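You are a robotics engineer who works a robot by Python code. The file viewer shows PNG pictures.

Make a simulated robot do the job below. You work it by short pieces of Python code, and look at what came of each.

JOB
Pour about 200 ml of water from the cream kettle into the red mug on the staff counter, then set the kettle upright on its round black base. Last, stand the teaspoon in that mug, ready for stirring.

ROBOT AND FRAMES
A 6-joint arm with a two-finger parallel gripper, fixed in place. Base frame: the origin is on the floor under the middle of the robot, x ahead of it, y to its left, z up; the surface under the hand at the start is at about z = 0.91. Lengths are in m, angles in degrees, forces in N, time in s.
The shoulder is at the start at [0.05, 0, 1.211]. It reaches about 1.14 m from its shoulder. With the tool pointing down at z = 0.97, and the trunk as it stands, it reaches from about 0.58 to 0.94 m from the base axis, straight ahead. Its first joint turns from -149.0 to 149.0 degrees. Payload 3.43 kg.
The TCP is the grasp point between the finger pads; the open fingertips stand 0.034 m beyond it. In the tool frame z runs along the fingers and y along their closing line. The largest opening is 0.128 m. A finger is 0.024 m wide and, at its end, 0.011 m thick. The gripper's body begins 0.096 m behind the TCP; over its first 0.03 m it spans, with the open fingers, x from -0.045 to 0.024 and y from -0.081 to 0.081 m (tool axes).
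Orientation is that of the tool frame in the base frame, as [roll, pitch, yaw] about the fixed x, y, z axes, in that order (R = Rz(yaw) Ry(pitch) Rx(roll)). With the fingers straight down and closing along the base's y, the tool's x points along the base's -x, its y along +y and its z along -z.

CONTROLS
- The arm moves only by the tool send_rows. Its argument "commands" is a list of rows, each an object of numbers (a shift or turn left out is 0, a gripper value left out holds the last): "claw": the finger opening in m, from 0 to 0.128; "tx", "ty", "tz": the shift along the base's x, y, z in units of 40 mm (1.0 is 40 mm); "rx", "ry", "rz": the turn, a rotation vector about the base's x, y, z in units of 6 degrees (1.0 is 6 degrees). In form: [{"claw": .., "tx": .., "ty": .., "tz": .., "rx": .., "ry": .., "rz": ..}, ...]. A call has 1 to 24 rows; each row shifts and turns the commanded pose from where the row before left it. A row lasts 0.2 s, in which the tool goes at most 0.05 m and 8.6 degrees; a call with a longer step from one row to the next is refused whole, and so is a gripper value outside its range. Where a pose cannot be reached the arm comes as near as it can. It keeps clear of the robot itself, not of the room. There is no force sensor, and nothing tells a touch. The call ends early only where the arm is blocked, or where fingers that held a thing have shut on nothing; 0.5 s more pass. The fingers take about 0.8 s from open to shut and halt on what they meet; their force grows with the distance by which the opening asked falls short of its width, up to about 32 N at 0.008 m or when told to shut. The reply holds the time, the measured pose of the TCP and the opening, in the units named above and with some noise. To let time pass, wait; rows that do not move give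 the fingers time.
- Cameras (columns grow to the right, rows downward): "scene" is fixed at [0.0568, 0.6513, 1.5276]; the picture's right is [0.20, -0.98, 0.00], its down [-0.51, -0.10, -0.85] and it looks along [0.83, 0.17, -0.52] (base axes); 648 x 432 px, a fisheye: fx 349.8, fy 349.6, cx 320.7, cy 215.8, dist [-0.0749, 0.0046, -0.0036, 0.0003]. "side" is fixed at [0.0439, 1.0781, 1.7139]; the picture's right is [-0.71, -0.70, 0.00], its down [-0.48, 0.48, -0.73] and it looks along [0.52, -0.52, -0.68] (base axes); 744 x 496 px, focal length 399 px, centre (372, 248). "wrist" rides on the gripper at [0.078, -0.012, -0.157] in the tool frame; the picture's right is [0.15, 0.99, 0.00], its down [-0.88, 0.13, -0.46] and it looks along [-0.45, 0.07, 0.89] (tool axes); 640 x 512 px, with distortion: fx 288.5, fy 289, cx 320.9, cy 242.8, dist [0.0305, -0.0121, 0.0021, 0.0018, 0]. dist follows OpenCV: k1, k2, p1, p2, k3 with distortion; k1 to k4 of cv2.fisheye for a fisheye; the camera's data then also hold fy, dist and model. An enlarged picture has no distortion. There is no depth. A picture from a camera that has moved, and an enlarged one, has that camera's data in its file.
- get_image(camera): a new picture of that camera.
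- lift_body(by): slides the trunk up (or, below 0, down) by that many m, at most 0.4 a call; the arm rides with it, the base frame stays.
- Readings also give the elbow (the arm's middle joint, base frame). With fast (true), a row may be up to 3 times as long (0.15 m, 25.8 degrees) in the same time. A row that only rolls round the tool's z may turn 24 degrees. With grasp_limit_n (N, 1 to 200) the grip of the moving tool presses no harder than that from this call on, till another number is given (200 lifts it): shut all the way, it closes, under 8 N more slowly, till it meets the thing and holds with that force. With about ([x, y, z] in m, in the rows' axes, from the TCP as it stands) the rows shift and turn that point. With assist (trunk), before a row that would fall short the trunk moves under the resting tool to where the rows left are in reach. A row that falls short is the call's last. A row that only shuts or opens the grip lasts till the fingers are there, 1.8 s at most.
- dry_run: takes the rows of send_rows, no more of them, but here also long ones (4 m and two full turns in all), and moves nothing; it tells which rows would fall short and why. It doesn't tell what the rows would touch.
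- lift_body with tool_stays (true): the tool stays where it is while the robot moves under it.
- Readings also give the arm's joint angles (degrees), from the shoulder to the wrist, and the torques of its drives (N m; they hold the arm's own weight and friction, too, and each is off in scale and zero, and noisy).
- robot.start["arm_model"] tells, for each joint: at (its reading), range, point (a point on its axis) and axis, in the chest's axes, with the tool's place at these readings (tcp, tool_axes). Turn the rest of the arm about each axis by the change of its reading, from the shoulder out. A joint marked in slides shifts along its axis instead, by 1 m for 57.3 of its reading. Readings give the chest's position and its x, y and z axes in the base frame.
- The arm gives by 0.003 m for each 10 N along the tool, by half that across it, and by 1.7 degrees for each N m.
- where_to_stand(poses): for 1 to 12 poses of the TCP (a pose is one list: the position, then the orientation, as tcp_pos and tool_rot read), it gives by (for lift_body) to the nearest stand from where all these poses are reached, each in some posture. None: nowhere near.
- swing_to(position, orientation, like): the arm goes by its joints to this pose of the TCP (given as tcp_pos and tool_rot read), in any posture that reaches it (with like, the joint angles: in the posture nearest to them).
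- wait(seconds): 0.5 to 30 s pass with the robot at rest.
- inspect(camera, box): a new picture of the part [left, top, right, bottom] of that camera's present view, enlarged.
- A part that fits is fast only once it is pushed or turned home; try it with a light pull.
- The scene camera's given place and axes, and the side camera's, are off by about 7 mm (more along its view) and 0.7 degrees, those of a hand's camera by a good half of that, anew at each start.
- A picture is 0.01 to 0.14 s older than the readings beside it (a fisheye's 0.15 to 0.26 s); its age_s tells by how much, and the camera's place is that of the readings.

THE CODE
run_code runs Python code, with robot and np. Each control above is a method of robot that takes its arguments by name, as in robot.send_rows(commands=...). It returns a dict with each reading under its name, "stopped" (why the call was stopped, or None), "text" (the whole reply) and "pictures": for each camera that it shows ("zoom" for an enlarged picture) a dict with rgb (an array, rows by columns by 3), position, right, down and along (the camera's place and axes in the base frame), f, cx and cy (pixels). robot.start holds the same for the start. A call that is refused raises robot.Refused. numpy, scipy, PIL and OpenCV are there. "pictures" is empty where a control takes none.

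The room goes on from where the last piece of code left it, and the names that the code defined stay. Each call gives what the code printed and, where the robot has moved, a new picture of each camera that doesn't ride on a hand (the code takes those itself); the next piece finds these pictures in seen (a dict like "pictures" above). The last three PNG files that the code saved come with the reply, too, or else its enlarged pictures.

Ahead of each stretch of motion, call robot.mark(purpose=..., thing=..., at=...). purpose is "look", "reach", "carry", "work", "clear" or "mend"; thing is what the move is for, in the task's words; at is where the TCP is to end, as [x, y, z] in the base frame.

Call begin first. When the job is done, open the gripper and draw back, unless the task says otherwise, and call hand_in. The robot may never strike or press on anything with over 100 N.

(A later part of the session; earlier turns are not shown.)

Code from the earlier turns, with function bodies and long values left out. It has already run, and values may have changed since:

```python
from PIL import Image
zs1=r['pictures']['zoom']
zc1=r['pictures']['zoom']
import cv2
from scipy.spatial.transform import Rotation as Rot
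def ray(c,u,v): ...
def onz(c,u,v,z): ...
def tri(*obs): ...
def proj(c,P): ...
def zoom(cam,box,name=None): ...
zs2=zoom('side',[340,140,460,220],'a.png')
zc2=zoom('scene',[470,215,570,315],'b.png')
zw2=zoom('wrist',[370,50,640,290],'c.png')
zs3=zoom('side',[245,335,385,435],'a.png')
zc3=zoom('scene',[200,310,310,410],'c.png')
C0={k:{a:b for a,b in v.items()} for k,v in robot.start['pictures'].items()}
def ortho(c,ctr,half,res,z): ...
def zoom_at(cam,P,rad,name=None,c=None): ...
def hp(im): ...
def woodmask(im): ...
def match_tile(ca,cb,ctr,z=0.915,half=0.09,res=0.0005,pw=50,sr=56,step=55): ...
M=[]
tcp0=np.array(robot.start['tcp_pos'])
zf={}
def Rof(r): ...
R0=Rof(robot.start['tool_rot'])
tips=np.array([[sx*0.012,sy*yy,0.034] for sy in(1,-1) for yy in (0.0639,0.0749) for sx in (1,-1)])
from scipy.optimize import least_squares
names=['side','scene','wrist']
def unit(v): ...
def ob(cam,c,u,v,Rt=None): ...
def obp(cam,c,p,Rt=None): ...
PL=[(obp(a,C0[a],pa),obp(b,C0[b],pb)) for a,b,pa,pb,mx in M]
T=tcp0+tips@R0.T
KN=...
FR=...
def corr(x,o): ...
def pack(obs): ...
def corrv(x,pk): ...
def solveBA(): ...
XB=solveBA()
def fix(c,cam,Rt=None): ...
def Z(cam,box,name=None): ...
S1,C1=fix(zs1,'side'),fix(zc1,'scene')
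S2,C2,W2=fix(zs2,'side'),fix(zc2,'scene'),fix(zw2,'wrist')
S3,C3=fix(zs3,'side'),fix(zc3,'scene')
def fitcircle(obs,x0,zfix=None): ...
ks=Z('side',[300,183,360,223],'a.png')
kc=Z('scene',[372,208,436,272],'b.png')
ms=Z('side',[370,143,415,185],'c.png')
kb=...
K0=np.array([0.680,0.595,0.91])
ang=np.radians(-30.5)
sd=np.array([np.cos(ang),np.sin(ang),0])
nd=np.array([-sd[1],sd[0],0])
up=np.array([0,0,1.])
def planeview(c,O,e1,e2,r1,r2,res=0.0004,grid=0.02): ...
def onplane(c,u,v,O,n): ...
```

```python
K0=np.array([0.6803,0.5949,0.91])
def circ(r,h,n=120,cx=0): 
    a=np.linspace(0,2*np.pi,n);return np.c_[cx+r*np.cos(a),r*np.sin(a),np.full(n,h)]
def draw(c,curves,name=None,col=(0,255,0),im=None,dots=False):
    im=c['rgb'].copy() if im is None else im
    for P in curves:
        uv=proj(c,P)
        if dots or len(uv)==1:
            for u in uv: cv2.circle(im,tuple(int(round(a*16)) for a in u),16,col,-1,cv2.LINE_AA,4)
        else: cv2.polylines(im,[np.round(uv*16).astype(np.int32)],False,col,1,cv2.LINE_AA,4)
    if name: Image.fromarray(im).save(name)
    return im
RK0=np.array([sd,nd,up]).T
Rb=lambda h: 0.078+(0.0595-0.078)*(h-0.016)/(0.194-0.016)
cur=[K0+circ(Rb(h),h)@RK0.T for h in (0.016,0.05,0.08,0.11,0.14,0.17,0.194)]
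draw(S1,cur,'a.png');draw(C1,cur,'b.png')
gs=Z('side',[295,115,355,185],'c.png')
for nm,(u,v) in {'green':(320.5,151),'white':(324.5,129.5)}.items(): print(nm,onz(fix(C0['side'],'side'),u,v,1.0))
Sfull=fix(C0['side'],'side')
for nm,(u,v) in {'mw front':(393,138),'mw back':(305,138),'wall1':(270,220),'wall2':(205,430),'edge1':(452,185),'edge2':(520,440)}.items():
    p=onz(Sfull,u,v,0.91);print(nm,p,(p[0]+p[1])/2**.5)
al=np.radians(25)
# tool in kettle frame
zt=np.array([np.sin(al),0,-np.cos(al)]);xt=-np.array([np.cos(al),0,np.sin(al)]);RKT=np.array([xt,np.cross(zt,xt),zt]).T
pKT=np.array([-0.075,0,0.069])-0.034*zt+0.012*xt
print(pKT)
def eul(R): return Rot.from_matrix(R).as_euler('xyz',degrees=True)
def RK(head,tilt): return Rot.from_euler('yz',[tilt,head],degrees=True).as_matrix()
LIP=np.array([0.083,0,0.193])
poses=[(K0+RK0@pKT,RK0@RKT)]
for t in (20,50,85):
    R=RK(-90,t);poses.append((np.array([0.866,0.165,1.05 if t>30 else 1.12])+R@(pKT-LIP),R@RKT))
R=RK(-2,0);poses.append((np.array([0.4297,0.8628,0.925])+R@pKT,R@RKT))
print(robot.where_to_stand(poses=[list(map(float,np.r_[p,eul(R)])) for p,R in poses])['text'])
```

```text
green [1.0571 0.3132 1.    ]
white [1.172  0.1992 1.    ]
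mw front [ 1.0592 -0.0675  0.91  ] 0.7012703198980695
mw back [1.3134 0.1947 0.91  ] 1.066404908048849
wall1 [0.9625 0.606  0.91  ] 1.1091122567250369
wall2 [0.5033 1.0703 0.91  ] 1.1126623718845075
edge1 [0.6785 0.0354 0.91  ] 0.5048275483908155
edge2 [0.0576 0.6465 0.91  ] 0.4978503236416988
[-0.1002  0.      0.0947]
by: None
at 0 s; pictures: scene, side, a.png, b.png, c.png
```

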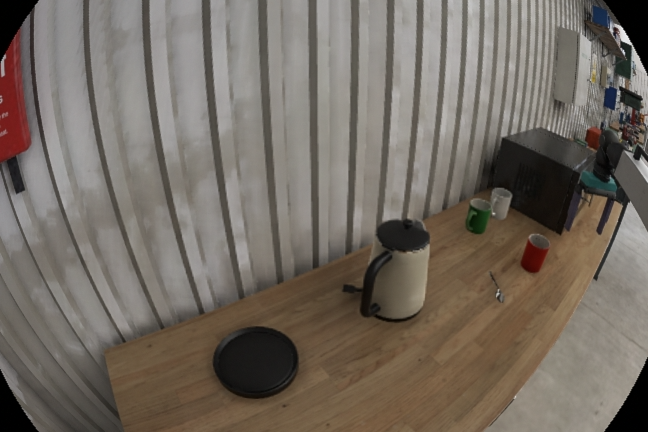

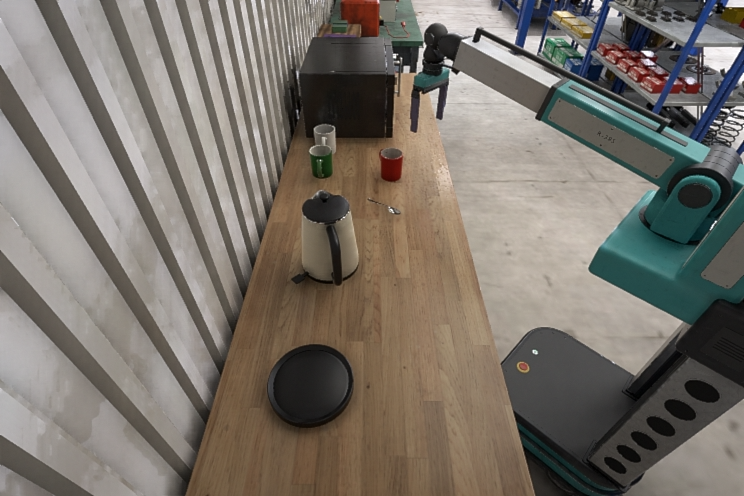

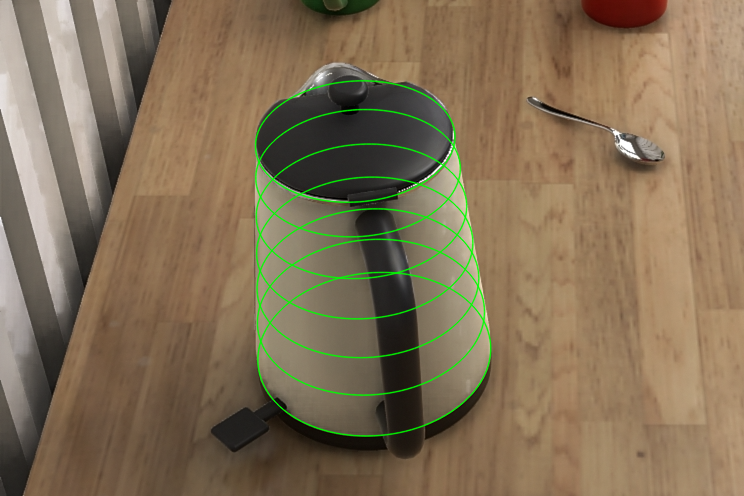

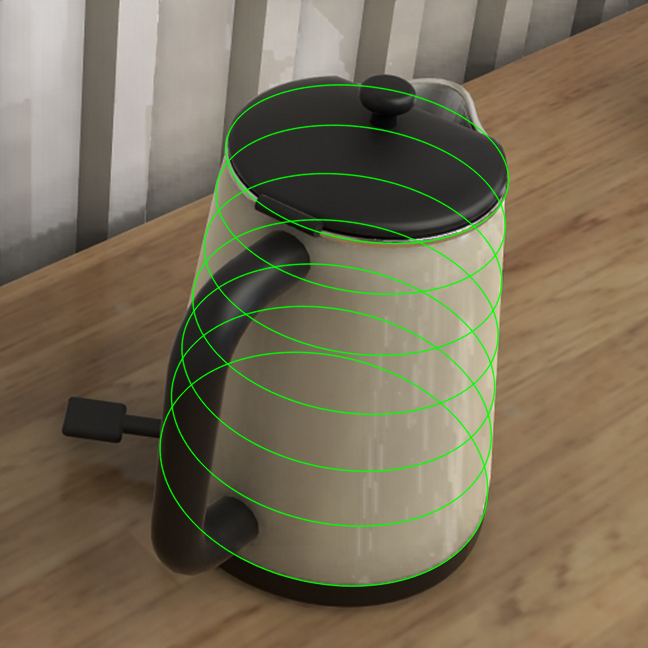

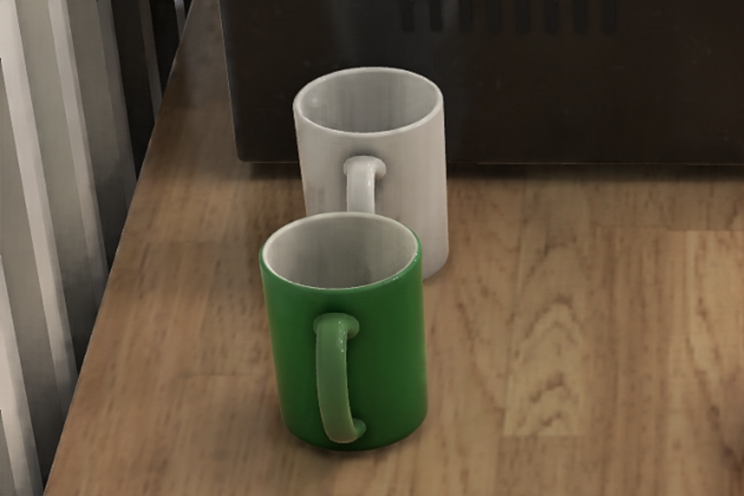

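```python
def ik(p,R,cz=1.2114):
    w=p-0.246*R[:,2]-np.array([0.05,0,cz]);L=np.linalg.norm(w);a=w/L
    yaw=np.degrees(np.arctan2(w[1],w[0]));el=np.degrees(np.arcsin(a[2]))
    lat=unit(np.cross(up,a));dn=np.cross(lat,a)
    z=R[:,2];pitch=np.degrees(np.arccos(z@a));roll=np.degrees(np.arctan2(z@lat,z@dn))
    return np.array([yaw,el,L,roll,pitch]).round(3)
for p,R in poses: print(p,ik(p,R),robot.where_to_stand(poses=[list(map(float,np.r_[p,eul(R)]))])['text'])
MUG=np.array([0.8662,0.1506,1.0045])
for head in(-60,-70,-75,-80,-90):
    for t in (0,20,30,40,50,60,70,85):
        R=RK(head,t);hd=RK(head,0)[:,0]
        zl=max(1.035,0.935+0.193*np.cos(np.radians(t)))
        p=np.r_[MUG[:2],zl]-0.02*hd+R@(pKT-LIP)
        print(head,t,round(zl,3),ik(p,R@RKT))
```

```text
[0.5939 0.6458 1.0047] [ 56.959   1.12    0.833 -24.974  89.942] by: 0.0
[0.866  0.3708 1.0903] [25.673  7.799  0.914 -4.574 99.939] by: None
[0.866  0.3581 1.1272] [17.296  9.223  0.866 23.803 91.216] by: None
[0.866  0.2789 1.224 ] [ 4.611  9.404  0.83  59.689 90.746] by: 0.0
[0.3295 0.8663 1.0197] [ 78.587   2.02    0.888 -24.659  87.872] by: None
-60 0 1.128 [ 32.162   3.02    0.784 -25.035  93.651]
-60 20 1.116 [27.772  8.742  0.792 -5.052 98.515]
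-60 30 1.102 [ 24.792  10.272   0.798   5.067 100.686]
-60 40 1.083 [ 21.434  10.849   0.805  15.209 102.689]
-60 50 1.059 [ 17.837  10.468   0.814  25.273 104.609]
-60 60 1.035 [ 14.15    9.405   0.824  35.188 106.763]
-60 70 1.035 [ 10.523   9.319   0.841  45.304 110.314]
-60 85 1.035 [  5.475   7.984   0.868  60.53  115.179]
-70 0 1.128 [ 31.705   2.828   0.837 -24.67   97.49 ]
-70 20 1.116 [27.627  8.293  0.835 -5.017 98.924]
-70 30 1.102 [24.801  9.831  0.834  5.05  99.376]
-70 40 1.083 [21.555 10.488  0.833 15.218 99.725]
-70 50 1.059 [ 18.002  10.232   0.832  25.405 100.107]
-70 60 1.035 [ 14.277   9.298   0.834  35.533 100.883]
-70 70 1.035 [ 10.526   9.317   0.841  45.771 103.258]
-70 85 1.035 [  5.162   8.105   0.855  61.016 106.861]
-75 0 1.128 [ 31.267   2.743   0.863 -24.274  99.301]
-75 20 1.116 [27.37   8.088  0.856 -4.946 99.128]
-75 30 1.102 [24.645  9.626  0.851  4.987 98.753]
-75 40 1.083 [21.487 10.317  0.846 15.063 98.292]
-75 50 1.059 [17.997 10.117  0.842 25.219 97.9  ]
-75 60 1.035 [14.296  9.245  0.838 35.389 97.964]
-75 70 1.035 [10.527  9.316  0.841 45.662 99.723]
-75 85 1.035 [  5.062   8.169   0.849  60.957 102.65 ]
-80 0 1.128 [ 30.711   2.665   0.888 -23.751 101.036]
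-80 20 1.116 [27.005  7.896  0.876 -4.845 99.329]
-80 30 1.102 [24.391  9.432  0.869  4.892 98.157]
-80 40 1.083 [21.34  10.153  0.86  14.81  96.902]
-80 50 1.059 [17.934 10.004  0.851 24.878 95.739]
-80 60 1.035 [14.286  9.192  0.843 35.046 95.08 ]
-80 70 1.035 [10.527  9.315  0.841 45.336 96.202]
-80 85 1.035 [ 5.     8.236  0.842 60.706 98.414]
-90 0 1.128 [ 29.288   2.527   0.937 -22.354 104.27 ]
-90 20 1.116 [25.986  7.551  0.916 -4.559 99.716]
-90 30 1.102 [23.623  9.078  0.902  4.615 97.047]
-90 40 1.083 [20.826  9.848  0.886 14.039 94.275]
-90 50 1.059 [17.65   9.792  0.869 23.758 91.597]
-90 60 1.035 [14.179  9.089  0.853 33.788 89.465]
-90 70 1.035 [10.526  9.313  0.841 44.048 89.253]
-90 85 1.035 [ 5.     8.372  0.828 59.625 89.893]
at 0 s; pictures: scene, side
```

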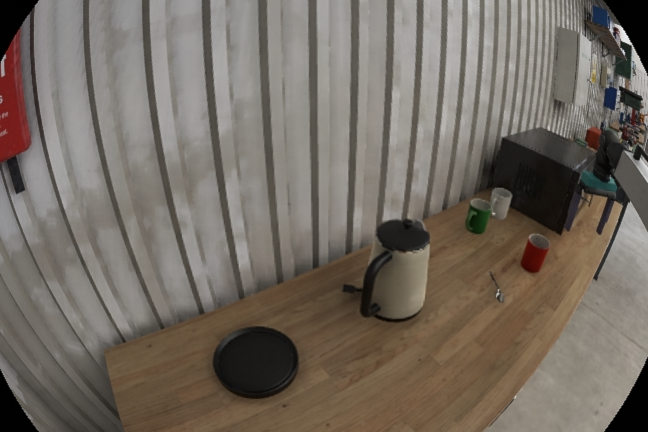

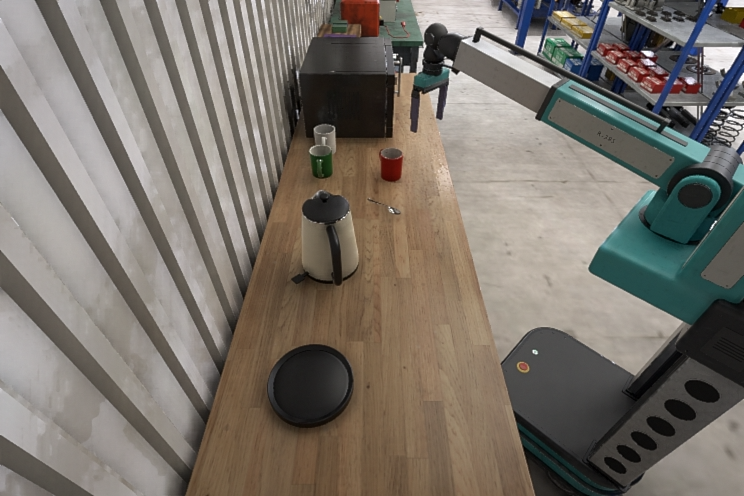

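```python
cmd=[np.array(robot.start['tcp_pos'],float),R0.copy()]
def row(pa,Ra,pb,Rb_,claw=None):
    t=(pb-pa)/0.04;r=np.degrees(Rot.from_matrix(Rb_@Ra.T).as_rotvec())/6
    d=dict(zip(['tx','ty','tz','rx','ry','rz'],map(float,np.r_[t,r])))
    if claw is not None:d['claw']=float(claw)
    return d
def rows_of(ps,start=None):
    p,R=start or cmd;out=[]
    for q in ps:
        out.append(row(p,R,q[0],q[1],q[2] if len(q)>2 else None));p,R=q[0],q[1]
    return out
for dx in(0.07,0.09,0.10,0.11,0.12):
    q=(cmd[0]+[dx,0,0],R0);print(ik(*q),robot.dry_run(commands=rows_of([q]))['text'][:200])
def inside(P,Ko,R,m=0.002):
    Q=(P-Ko)@R;r=np.hypot(Q[:,0],Q[:,1]);a=np.arctan2(Q[:,1],Q[:,0])
    ex=0.024*np.exp(-(a/0.35)**2)*np.clip((Q[:,2]-0.14)/0.054,0,1)
    return (Q[:,2]>-m)&(Q[:,2]<0.202+m)&(r<Rb(Q[:,2])+ex+m)
CF={k:fix(C0[k],k) for k in('side','scene')}
for head in(-70,-75,-80,-85):
    for t in(30,45,60,75):
        R=RK(head,t);hd=RK(head,0)[:,0];zl=max(1.04,0.935+0.193*np.cos(np.radians(t)))
        Ko=np.r_[MUG[:2],zl]-0.02*hd-R@LIP;s=''
        for cam in CF:
            o=CF[cam]['position'];a0=np.arctan2(*(MUG-o)[1::-1]);s+=' '+cam+':'
            for da in(-40,-20,0,20,40):
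                a=a0+np.radians(da);p=MUG+[0.035*np.cos(a),0.035*np.sin(a),-0.032]
                L=p+np.linspace(0,0.4,200)[:,None]*unit(o-p);s+='x' if inside(L,Ko,R).any() else '.'
        print(head,t,s)
```

```text
[ 1.544  9.964  0.859 -0.    99.964] every row is in reach
[ 1.508  9.739  0.879 -0.    99.739] every row is in reach
[ 1.491  9.63   0.889 -0.    99.63 ] every row is in reach
[ 1.474  9.523  0.899 -0.    99.523] every row is in reach
[ 1.457  9.419  0.909 -0.    99.419] would fall short: row 1 (row 1: joint 3 at its end (1 is at the shoulder); short by 0.011 m and 0.0 degrees; no clear posture reaches the last pose from here; it does with the tool turned by [21.0, -2
-70 30  side:xxxxx scene:....x
-70 45  side:.xxxx scene:....x
-70 60  side:xxxxx scene:....x
-70 75  side:.xxxx scene:.....
-75 30  side:..xxx scene:.....
-75 45  side:..xxx scene:.....
-75 60  side:.xxxx scene:.....
-75 75  side:..xxx scene:.....
-80 30  side:...xx scene:.....
-80 45  side:...xx scene:.....
-80 60  side:..xxx scene:.....
-80 75  side:...xx scene:.....
-85 30  side:....x scene:.....
-85 45  side:....x scene:.....
-85 60  side:...xx scene:.....
-85 75  side:..... scene:.....
at 0 s; pictures: scene, side
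```

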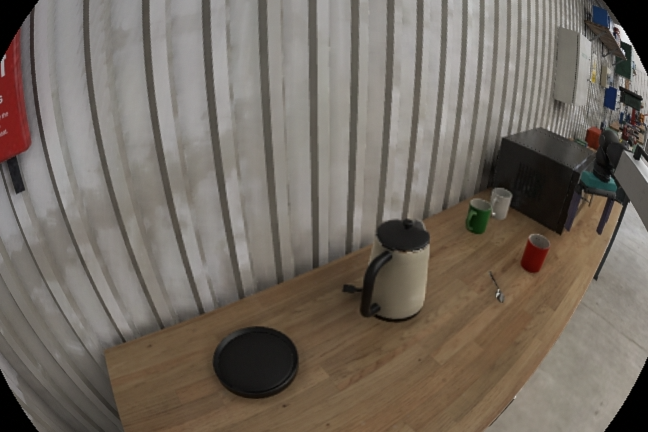

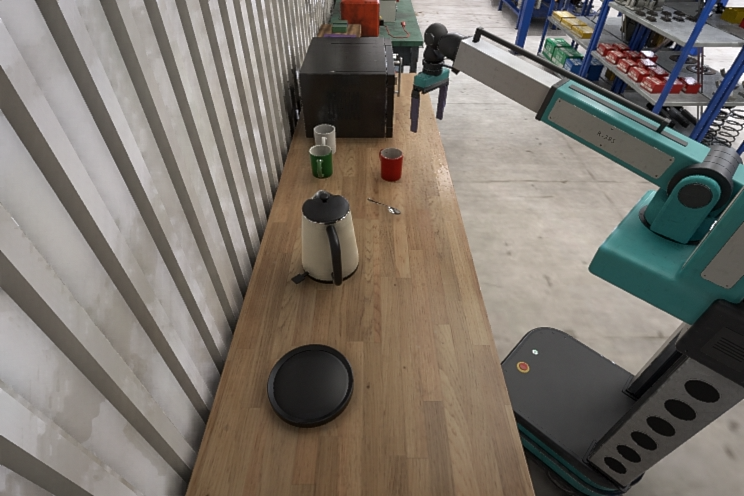

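```python
mw=Z('wrist',[390,185,500,285],'a.png')
mc=Z('scene',[512,226,562,276],'b.png')
sw=Z('wrist',[500,55,640,200],'c.png')
ss=Z('side',[362,190,407,220]);sc=Z('scene',[477,267,517,307])
tq=np.array([robot.get_image(camera='side').get('joint torques',[np.nan]*7) for i in range(5)]);print(tq)
print(robot.get_image(camera='side').keys())
```

```text
[[nan nan nan nan nan nan nan]
 [nan nan nan nan nan nan nan]
 [nan nan nan nan nan nan nan]
 [nan nan nan nan nan nan nan]
 [nan nan nan nan nan nan nan]]
dict_keys(['stopped', 'text', 'taken', 'pictures'])
at 0 s; pictures: a.png, b.png, c.png
```

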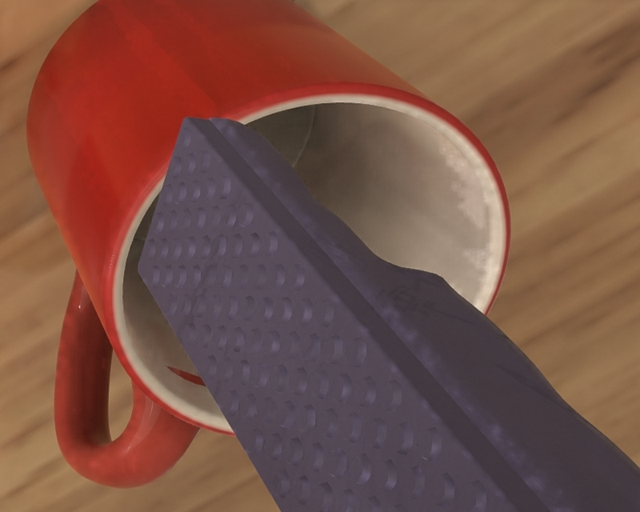

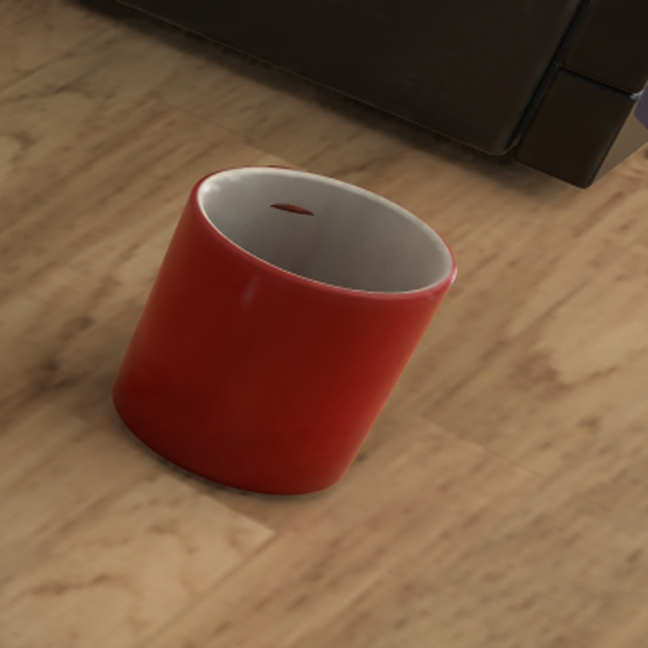

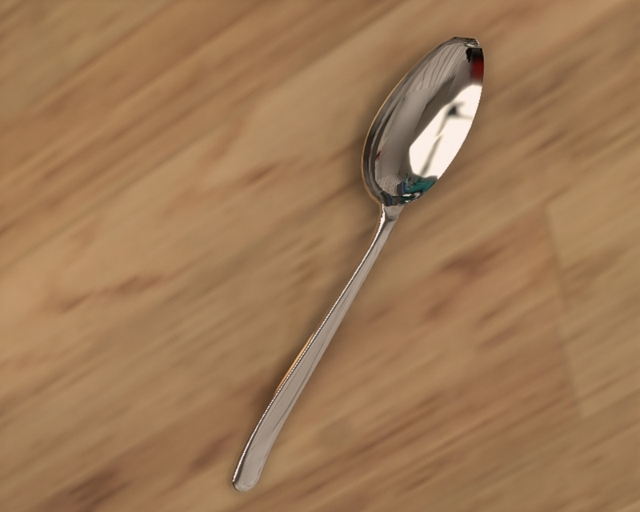

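```python
print('inner rim',fitcircle([(mw,[(350,102),(280,112),(420,112),(123,290),(135,235),(160,193),(130,338)]),(mc,[(204,205),(225,237),(275,267),(340,287),(400,292),(440,282)]),(ms,[(245,125),(275,161),(330,181),(380,184),(440,174),(485,145)])],[0.866,0.15,1.004,0.035]))
print('outer rim',fitcircle([(mw,[(510,220),(499,165),(497,295),(150,398),(210,430)]),(mc,[(330,176),(400,205),(445,240),(240,166)]),(ms,[(360,55),(430,64),(480,90),(310,60)])],[0.866,0.15,1.004,0.039]))
print('bottom',fitcircle([(mw,[(27,120),(45,55),(90,8)]),(mc,[(113,400),(150,450),(220,484),(300,494),(335,482)]),(ms,[(240,410),(290,446),(360,457),(420,447),(465,418)])],[0.866,0.15,0.912,0.037]))
print('mark',tri((mc,292,209),(ms,301,113),(mw,190,377)))
def oncyl(c,u,v,r,ctr=None):
    ctr=MUG if ctr is None else ctr
    o,d=ray(c,u,v);a=d[:2]@d[:2];b=2*d[:2]@(o-ctr)[:2];cc=(o-ctr)[:2]@(o-ctr)[:2]-r*r
    t=(-b+np.sqrt(b*b-4*a*cc))/2/a;return o+t*d
for r in(0.032,0.033,0.034,0.035):
    print(r,[oncyl(mw,u,v,r)[2].round(4) for u,v in[(315,108),(310,135),(296,165),(138,237)]])
def rc(r,z):return circ(r,z)+[MUG[0],MUG[1],0]
draw(mw,[rc(0.035,1.0045),rc(0.033,0.917)],'a.png');draw(mc,[rc(0.035,1.0045),rc(0.0345,0.972)],'b.png')
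Image.fromarray(np.hstack([ss['rgb'],cv2.resize(sc['rgb'],(496,496))])).save('c.png')
```

```text
inner rim (array([0.8659, 0.1507, 1.0046, 0.0361]), np.float64(0.000534984699503909))
outer rim (array([0.8662, 0.1507, 1.0046, 0.0396]), np.float64(0.0003886381509077503))
bottom (array([0.8668, 0.1505, 0.9118, 0.0367]), np.float64(0.0003179992693789313))
mark (array([0.9006, 0.1419, 0.9899]), [0.0002, 0.0002, 0.0001])
0.032 [np.float64(0.9219), np.float64(0.9217), np.float64(0.9213), np.float64(0.9207)]
0.033 [np.float64(0.9194), np.float64(0.9196), np.float64(0.9195), np.float64(0.9181)]
0.034 [np.float64(0.9169), np.float64(0.9175), np.float64(0.9177), np.float64(0.9156)]
0.035 [np.float64(0.9145), np.float64(0.9155), np.float64(0.9158), np.float64(0.9132)]
at 0 s; pictures: a.png, b.png, c.png
```

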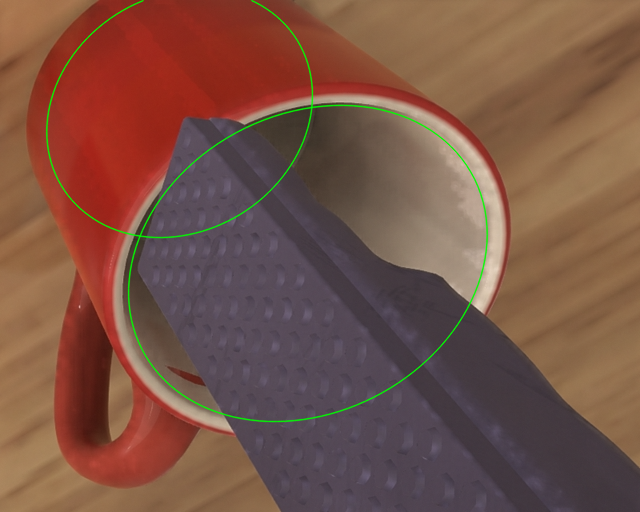

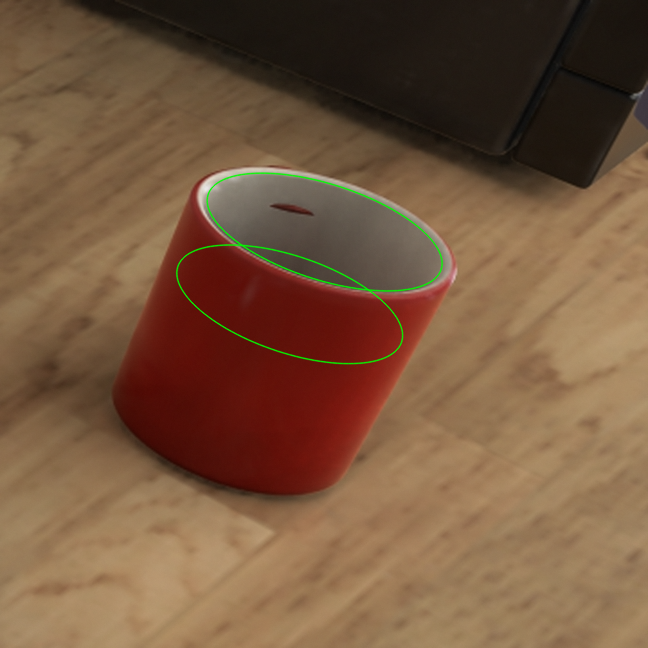

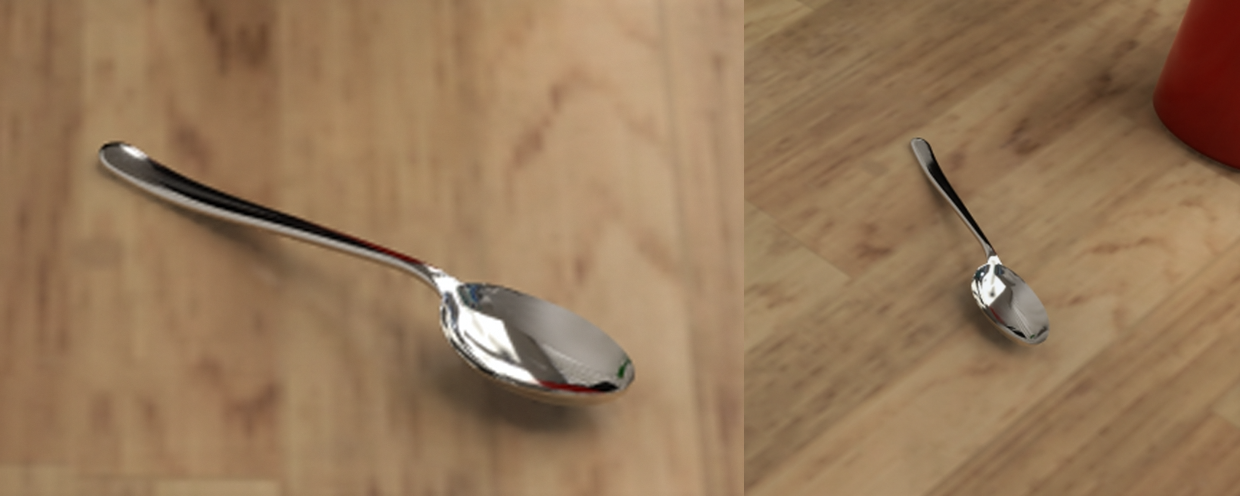

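```python
from scipy.spatial.transform import Slerp
from math import comb
def mugml(z):
    h=z-0.917;r0=0.034;r1=r0+0.0022*h/0.0875;return np.pi*h*(r0*r0+r0*r1+r1*r1)/3*1e6
def prof(n,ra=0.25,rb=0.3):
    t=(np.arange(n)+0.5)/n;v=np.ones(n)
    if ra: v*=np.sin(np.clip(t/ra,0,1)*np.pi/2)**2
    if rb: v*=np.sin(np.clip((1-t)/rb,0,1)*np.pi/2)**2
    v+=0.04;return np.cumsum(v)/v.sum()
def bez(Ps,s):
    Ps=np.array(Ps,float);k=len(Ps)-1;t=np.linspace(0,1,400)[:,None]
    B=sum(comb(k,i)*t**i*(1-t)**(k-i)*Ps[i] for i in range(k+1))
    L=np.r_[0,np.cumsum(np.linalg.norm(np.diff(B,axis=0),axis=1))];L/=max(L[-1],1e-9)
    return np.array([np.interp(s,L,B[:,j]) for j in range(3)]).T
def slerp(Ra,Rb_,s): return Slerp([0,1],Rot.from_matrix([Ra,Rb_]))(np.clip(s,0,1)).as_matrix()
LOG=[]
def go(ps,quiet=False,**kw):
    global last
    rows=rows_of(ps)
    r=robot.send_rows(commands=rows,**kw);last=r;LOG.append({k:v for k,v in r.items() if k!='pictures'})
    cmd[0],cmd[1]=np.array(ps[-1][0]),np.array(ps[-1][1])
    e=np.array(r['tcp_pos'])-cmd[0];er=np.degrees(Rot.from_matrix(Rof(r['tool_rot'])@cmd[1].T).as_rotvec())
    if not quiet or r['stopped']: print(r['text']);print('err',e,er.round(2),'stopped',r['stopped'])
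    return r
def check(ps):
    rows=rows_of(ps)
    a=np.array([[r[k] for k in('tx','ty','tz','rx','ry','rz')] for r in rows])
    t=robot.dry_run(commands=rows)['text']
    print('max step',np.linalg.norm(a[:,:3],axis=1).max()*0.04,np.linalg.norm(a[:,3:],axis=1).max()*6,t);return 'every row' in t
HC=np.array([[-0.0597,0,0.1766],[-0.0899,0,0.1807],[-0.1113,0,0.1719],[-0.1203,0,0.1491],[-0.1215,0,0.13],[-0.1224,0,0.1124],[-0.123,0,0.09],[-0.123,0,0.0724],[-0.1157,0,0.0452],[-0.0924,0,0.0355],[-0.0739,0,0.0334]])
Rg=RK0@RKT;pg=K0+RK0@pKT;ppre=pg+RK0@np.array([-0.08,0,0.06])
s=prof(22);P=bez([cmd[0],[0.70,0.22,1.13],[0.43,0.61,1.14],ppre],s);Rs=slerp(R0,Rg,s/0.95)
ps=[(p,R,0.128+(0.06-0.128)*min(1,(i+1)/10)) for i,(p,R) in enumerate(zip(P,Rs))]
def fingerpts(p,R,w): return p+np.array([[x,sy*(w/2+t),z] for x in(-.012,.012) for sy in(1,-1) for t in(0,.014) for z in np.linspace(-.096,.034,14)])@R.T
cl=[np.linalg.norm(fingerpts(*q)[:,None]-(K0+HC@RK0.T)[None],axis=2).min()-0.012 for q in ps];print(np.round(cl,3))
if check(ps) and min(cl)>0.018:
    robot.mark(purpose='reach',thing='cream kettle',at=pg.tolist())
    go(ps)
    w1=robot.get_image(camera='wrist')['pictures']['wrist'];W1=fix(w1,'wrist')
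    draw(W1,cur+[K0+(HC+[0,y,0])@RK0.T for y in(-0.012,0,0.012)],'a.png')
    z=Z('wrist',[200,120,480,340]);draw(z,cur+[K0+(HC+[0,y,0])@RK0.T for y in(-0.012,0,0.012)],'b.png')
```

```text
[0.545 0.539 0.522 0.493 0.455 0.414 0.373 0.333 0.293 0.255 0.214 0.175
 0.139 0.107 0.079 0.049 0.024 0.019 0.027 0.03  0.032 0.033]
max step 0.04714286883984322 2.5528256920234877 every row is in reach
clock: 4.9
tcp_pos: [0.5244, 0.687, 1.0631]
tool_rot: [-179.9, 25.0, 149.6]
grip_width: 0.0598
joint angles: [-62.5, 95.2, 0.0, 18.2, -25.1, -96.0, 90.3]
joint torques: [0.62, 25.59, -0.35, 2.45, -0.44, 0.09, 0.04]
elbow: [0.3861, 0.6516, 1.2767]
joints allow a turn about the tool's z of: [80.0, -260.0]
trunk travel left (down, up): [-0.686, 0.024]
chest position: [0.0002, 0.0001, 1.2114]
chest axes: [[1.0, 0.0, 0.0001], [0.0, 1.0, 0.0], [-0.0001, 0.0, 1.0]]
err [-0.0006  0.0006 -0.0016] [-0.08  0.05  0.06] stopped None
at 5 s; pictures: scene, side, a.png, b.png
```

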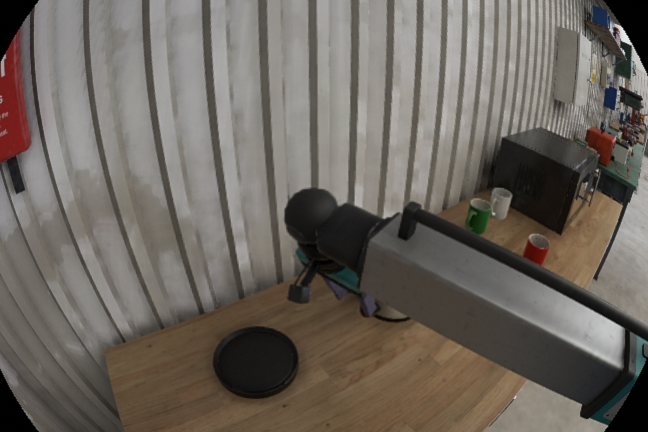

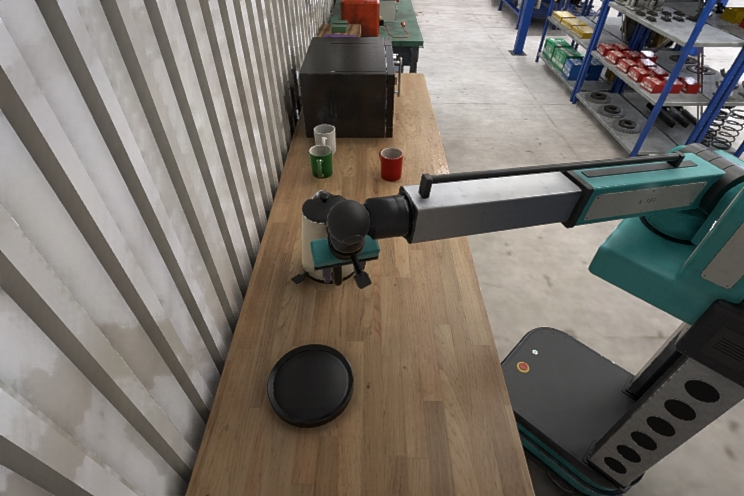

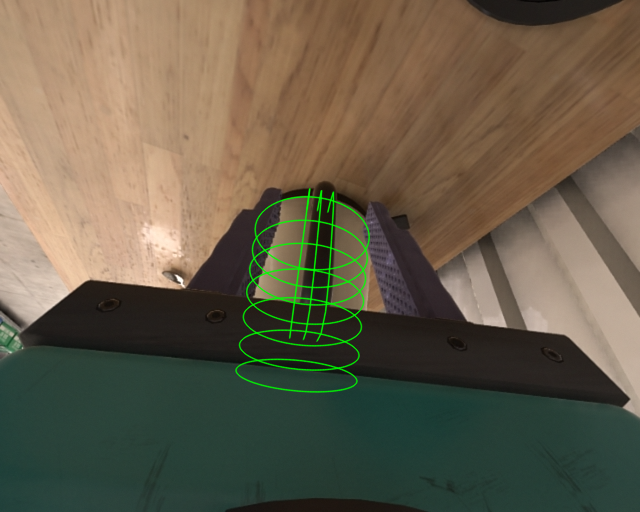

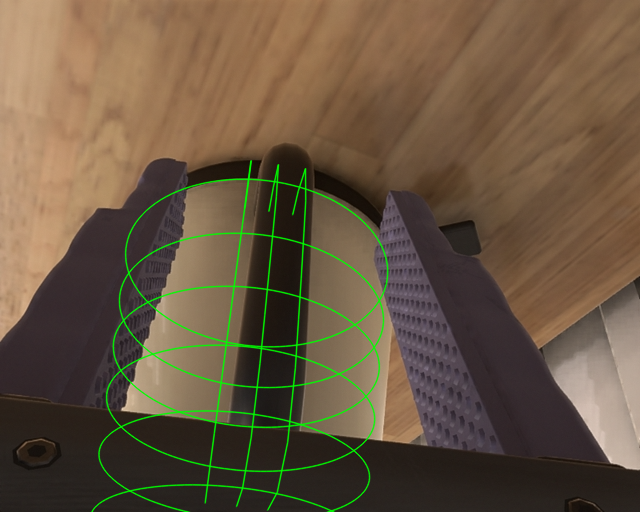

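```python
def addwrist(wraw,Rt,ctrs):
    n=0
    for (x,y) in ctrs:
        zz={}
        for cam in ['side','scene','wrist']:
            c=C0[cam] if cam!='wrist' else wraw
            if cam=='wrist' and (np.array([x,y,0.91])-c['position'])@c['along']<0.12: continue
            uv=proj(c,(x,y,0.915))[0];H,W=c['rgb'].shape[:2]
            if 15<uv[0]<W-15 and 15<uv[1]<H-15:
                try: zz[cam]=zoom_at(cam,(x,y,0.915),0.09,c=c)
                except Exception as e: pass
        for a in('side','scene'):
            if a in zz and 'wrist' in zz:
                for pa,pb,mx in match_tile(zz[a],zz['wrist'],(x,y)):
                    PL.append((obp(a,C0[a],pa),obp('wrist',zz['wrist'],pb,Rt)));n+=1
    return n
print(addwrist(w1,Rof(last['tool_rot']),[(x,y) for x in np.arange(0.25,0.8,0.09) for y in np.arange(0.35,0.95,0.09) if 0.55<(x+y)/2**.5<1.08]))
XBold=XB.copy();XB=solveBA()
def unfix(c,cam):  # raw camera data of a fixed camera's picture
    c=dict(c)
    for k in('position','right','down','along'): c[k]=C0[cam][k]
    return c
def remeasure():
    global S1,C1,S2,C2,W2,S3,C3,ks,kc,ms,mc,mw,ss,sc,sw,CF
    S1,C1=fix(zs1,'side'),fix(zc1,'scene');S2,C2,W2=fix(zs2,'side'),fix(zc2,'scene'),fix(zw2,'wrist');S3,C3=fix(zs3,'side'),fix(zc3,'scene')
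    ks,ms,ss=[fix(unfix(c,'side'),'side') for c in(ks,ms,ss)];kc,mc,sc=[fix(unfix(c,'scene'),'scene') for c in(kc,mc,sc)];mw,sw=[fix(unfix(c,'wrist'),'wrist') for c in(mw,sw)]
    CF={k:fix(C0[k],k) for k in('side','scene')}
    print('knob',tri((S1,348,90),(C1,388,94)))
    print('hinge L',tri((S1,349,199),(C1,257,203)));print('hinge R',tri((S1,397,193),(C1,321,229)))
    print('switch',tri((S1,239,427),(C1,95,416)))
    print('kettle rim',fitcircle([(S1,[(255,147),(455,132),(330,204),(285,187),(430,180)]),(C1,[(223,152),(508,185),(385,246),(470,227),(240,187),(330,238)])],[0.69,0.59,1.11,0.06]))
    print('kettle band',fitcircle([(S1,[(360,436),(300,421),(450,411),(483,378),(325,431)]),(C1,[(345,586),(260,566),(430,569),(475,528),(300,580)])],[0.69,0.59,0.92,0.08]))
    print('base rim',fitcircle([(S3,[(135,265),(365,44),(564,220),(330,439),(200,115),(500,92),(480,380),(190,383)]),(C3,[(132,325),(395,92),(581,255),(320,492),(200,180),(500,416),(180,440),(520,137)])],[0.44,0.87,0.93,0.09]))
    print('base inner',fitcircle([(S3,[(164,262),(365,73),(538,225),(230,125),(490,116)]),(C3,[(163,320),(395,121),(555,250),(230,188),(510,160)])],[0.44,0.87,0.93,0.08]))
    print('inner rim',fitcircle([(mw,[(350,102),(280,112),(420,112),(123,290),(135,235),(160,193),(130,338)]),(mc,[(204,205),(225,237),(275,267),(340,287),(400,292),(440,282)]),(ms,[(245,125),(275,161),(330,181),(380,184),(440,174),(485,145)])],[0.866,0.15,1.004,0.035]))
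    print('spoon end',tri((S2,173,365),(C2,102,307),(W2,411,305)));print('spoon neck',tri((S2,302,415),(C2,156,390),(W2,500,139)))
remeasure()
zh=Z('wrist',[200,120,480,340],'a.png')
```

```text
143
rms 0.00039019909534644025 0.0001768356140283145 0.0005265620529678392 [ 0.0015 -0.0006 -0.0003]
[[ 0.0002  0.0014 -0.0044]
 [ 0.0011  0.0002 -0.0042]
 [-0.0054  0.0006  0.001 ]] [[-0.0356  0.4581  0.1982]
 [ 0.4205 -0.1109 -0.097 ]
 [ 0.2958 -0.1805  0.4029]] 0.908585110034782
sd [0.0008 0.0008 0.0009 0.0006 0.0007 0.0004 0.0006 0.0009 0.0006 0.0006
 0.0007 0.0005 0.0005 0.0004 0.0005 0.0006 0.0014 0.0005 0.0003]
knob (array([0.6939, 0.5906, 1.13  ]), [0.0001, 0.0001])
hinge L (array([0.6347, 0.6415, 1.109 ]), [0.0008, 0.0008])
hinge R (array([0.6233, 0.6156, 1.1065]), [0.0003, 0.0003])
switch (array([0.6843, 0.7087, 0.9318]), [0.0001, 0.0001])
kettle rim (array([0.6805, 0.5981, 1.1038, 0.0598]), np.float64(0.000720677249482322))
kettle band (array([0.6822, 0.5979, 0.9253, 0.0784]), np.float64(0.00036854556036137873))
base rim (array([0.4317, 0.8674, 0.9306, 0.0895]), np.float64(0.0008025193927401827))
base inner (array([0.4321, 0.8672, 0.9235, 0.0795]), np.float64(0.00029187554013572454))
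inner rim (array([0.867 , 0.1508, 1.004 , 0.0362]), np.float64(0.0005497998879025908))
spoon end (array([0.8269, 0.3088, 0.911 ]), [0.0003, 0.0005, 0.0002])
spoon neck (array([0.7359, 0.3019, 0.9221]), [0.0009, 0.0003, 0.0007])
at 5 s; pictures: a.png
```

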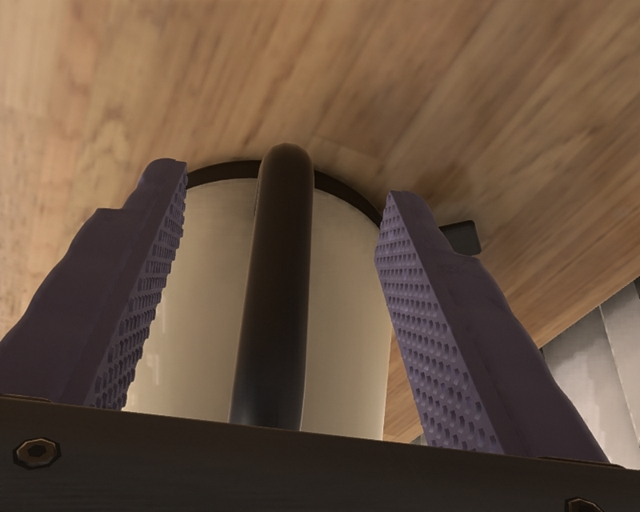

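```python
ZT=0.909
K0=np.array([0.6823,0.5975,ZT]);MUG=np.array([0.8672,0.1508,1.004]);BASE=np.array([0.4319,0.8673,0.9235])
RK0=RK(-30.7,0)
draw(zh,[K0+circ(Rb(h),h)@RK0.T for h in (0.016,0.07,0.11)]+[K0+(HC+[0,y,0])@RK0.T for y in(-0.012,0,0.012)],'a.png')
for (u,v,h) in [(283,220,0.07),(275,320,0.11),(266,425,0.145)]:
    p=onplane(zh,u,v,K0-0.122*RK0[:,0],RK0[:,0]);print((p-K0)@RK0)
for (u,v) in [(213,325),(196,380),(187,450),(180,520)]:
    p=onplane(C1,u,v,K0,RK0[:,1]);print((p-K0)@RK0)
```

```text
[-0.122  -0.0003  0.0852]
[-0.122  -0.0001  0.1334]
[-0.122  -0.0002  0.1736]
[-0.1118  0.      0.1723]
[-0.1208  0.      0.1494]
[-0.123  -0.      0.1126]
[-0.1236 -0.      0.0725]
at 5 s; pictures: a.png
```

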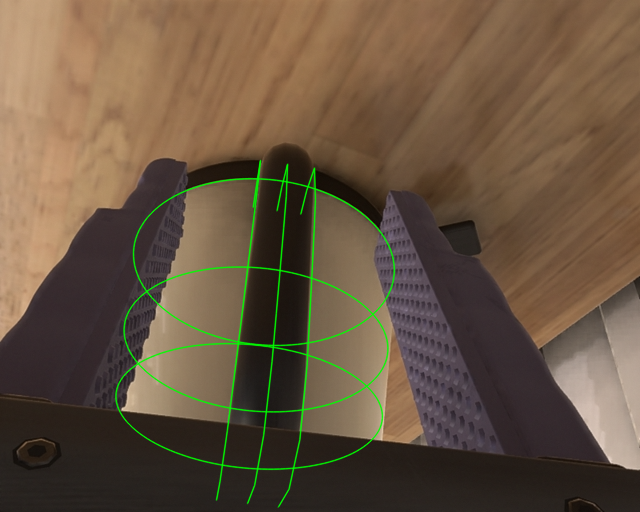

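```python
pKT=np.array([-0.0735,0,0.070])-0.034*zt+0.012*xt
Rg=RK0@RKT;pg=K0+RK0@pKT
s=prof(8,0.25,0.5);P=bez([cmd[0],pg+RK0@np.array([-0.035,0,0.02]),pg],s);Rs=slerp(cmd[1],Rg,s)
ps=[(p,R,0.06+(0.044-0.06)*si) for p,R,si in zip(P,Rs,s)]+[(pg,Rg,0.0)]
robot.mark(purpose='reach',thing='cream kettle',at=pg.tolist())
go(ps)
def tcp(): return np.array(last['tcp_pos']),Rof(last['tool_rot'])
zg=Z('wrist',[200,120,480,340])
draw(zg,[K0+circ(Rb(h),h)@RK0.T for h in (0.016,)]+[K0+(HC+[0,y,0])@RK0.T for y in(0,)],'a.png')
zgc=Z('scene',[300,205,450,335],'b.png');zgs=Z('side',[270,175,390,295])
draw(zgs,[K0+circ(Rb(h),h)@RK0.T for h in (0.016,0.194)],'c.png')
G0=tcp()
```

```text
clock: 8.1
tcp_pos: [0.5969, 0.6494, 1.0039]
tool_rot: [-180.0, 25.2, 149.1]
grip_width: 0.0237
joint angles: [-57.0, 91.1, 0.0, 18.2, -25.2, -90.1, 87.6]
joint torques: [-0.49, 27.43, -0.24, 1.08, -0.62, 0.33, 0.09]
elbow: [0.4525, 0.6189, 1.2244]
joints allow a turn about the tool's z of: [80.0, -260.0]
trunk travel left (down, up): [-0.686, 0.024]
chest position: [0.0004, 0.0002, 1.2114]
chest axes: [[1.0, 0.0, 0.0], [0.0, 1.0, -0.0001], [0.0, 0.0001, 1.0]]
err [-0.0005  0.0015 -0.0008] [-0.1  -0.17 -0.2 ] stopped None
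at 8 s; pictures: scene, side, a.png, b.png, c.png
```

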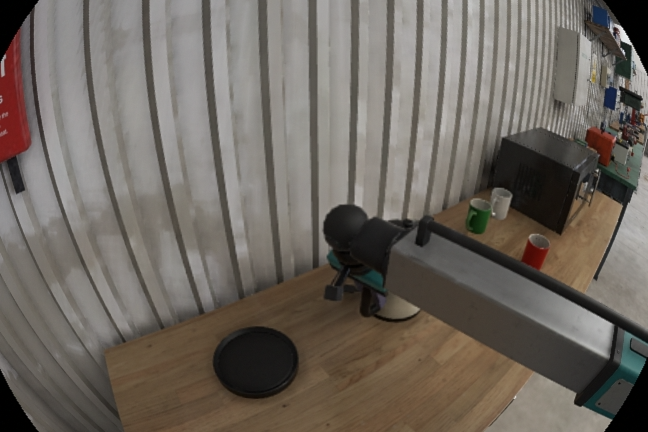

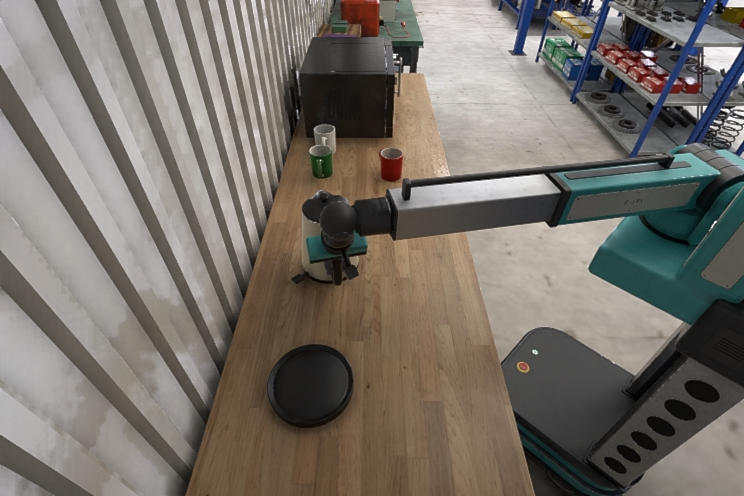

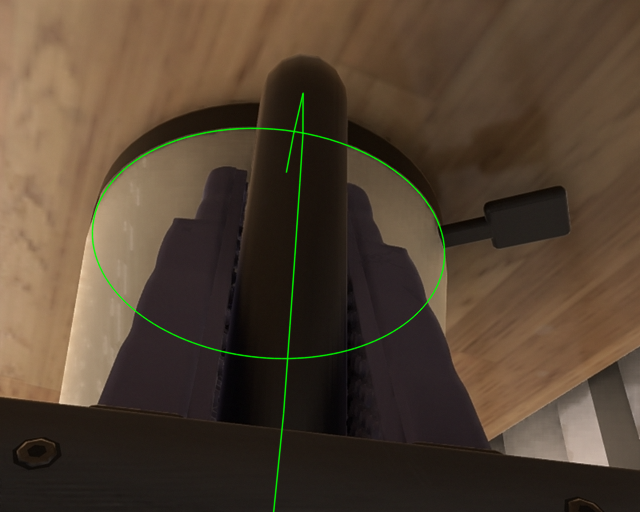

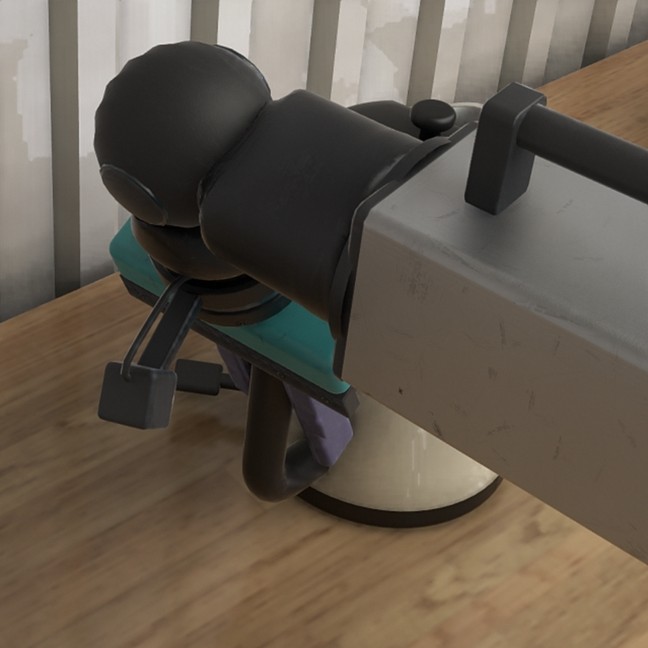

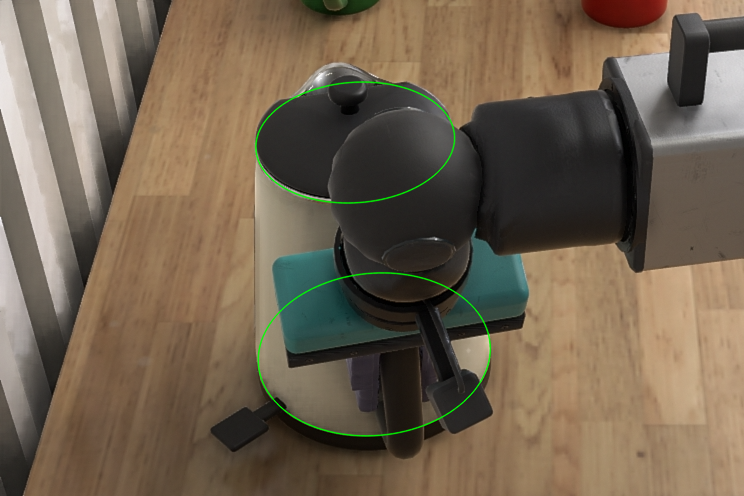

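```python
robot.mark(purpose='carry',thing='cream kettle',at=[0.83,0.37,1.06])
s=prof(7,0.45,0.4)
ps=[(pg+[0,0,0.05*si],RK(-30.7,-1.5*si)@RKT) for si in s]
go(ps)
zl=Z('wrist',[200,120,480,340])
Image.fromarray(np.hstack([zg['rgb'],zl['rgb']])).save('a.png')
zlc=Z('scene',[300,205,450,335],'b.png');zls=Z('side',[270,160,390,280],'c.png')
```

```text
clock: 10.5
tcp_pos: [0.5967, 0.6496, 1.0556]
tool_rot: [180.0, 26.2, 149.5]
grip_width: 0.0237
joint angles: [-57.2, 94.5, 0.0, 18.3, -26.2, -93.0, 86.0]
joint torques: [0.3, 36.07, -0.16, 3.35, -2.44, 0.24, 0.09]
elbow: [0.4459, 0.623, 1.2715]
joints allow a turn about the tool's z of: [80.0, -250.0]
trunk travel left (down, up): [-0.686, 0.024]
chest position: [0.001, -0.0001, 1.2109]
chest axes: [[1.0, 0.0, -0.0007], [0.0, 1.0, -0.0006], [0.0007, 0.0006, 1.0]]
err [-0.0007  0.0017  0.0009] [0.15 0.26 0.2 ] stopped None
at 10 s; pictures: scene, side, a.png, b.png, c.png
```

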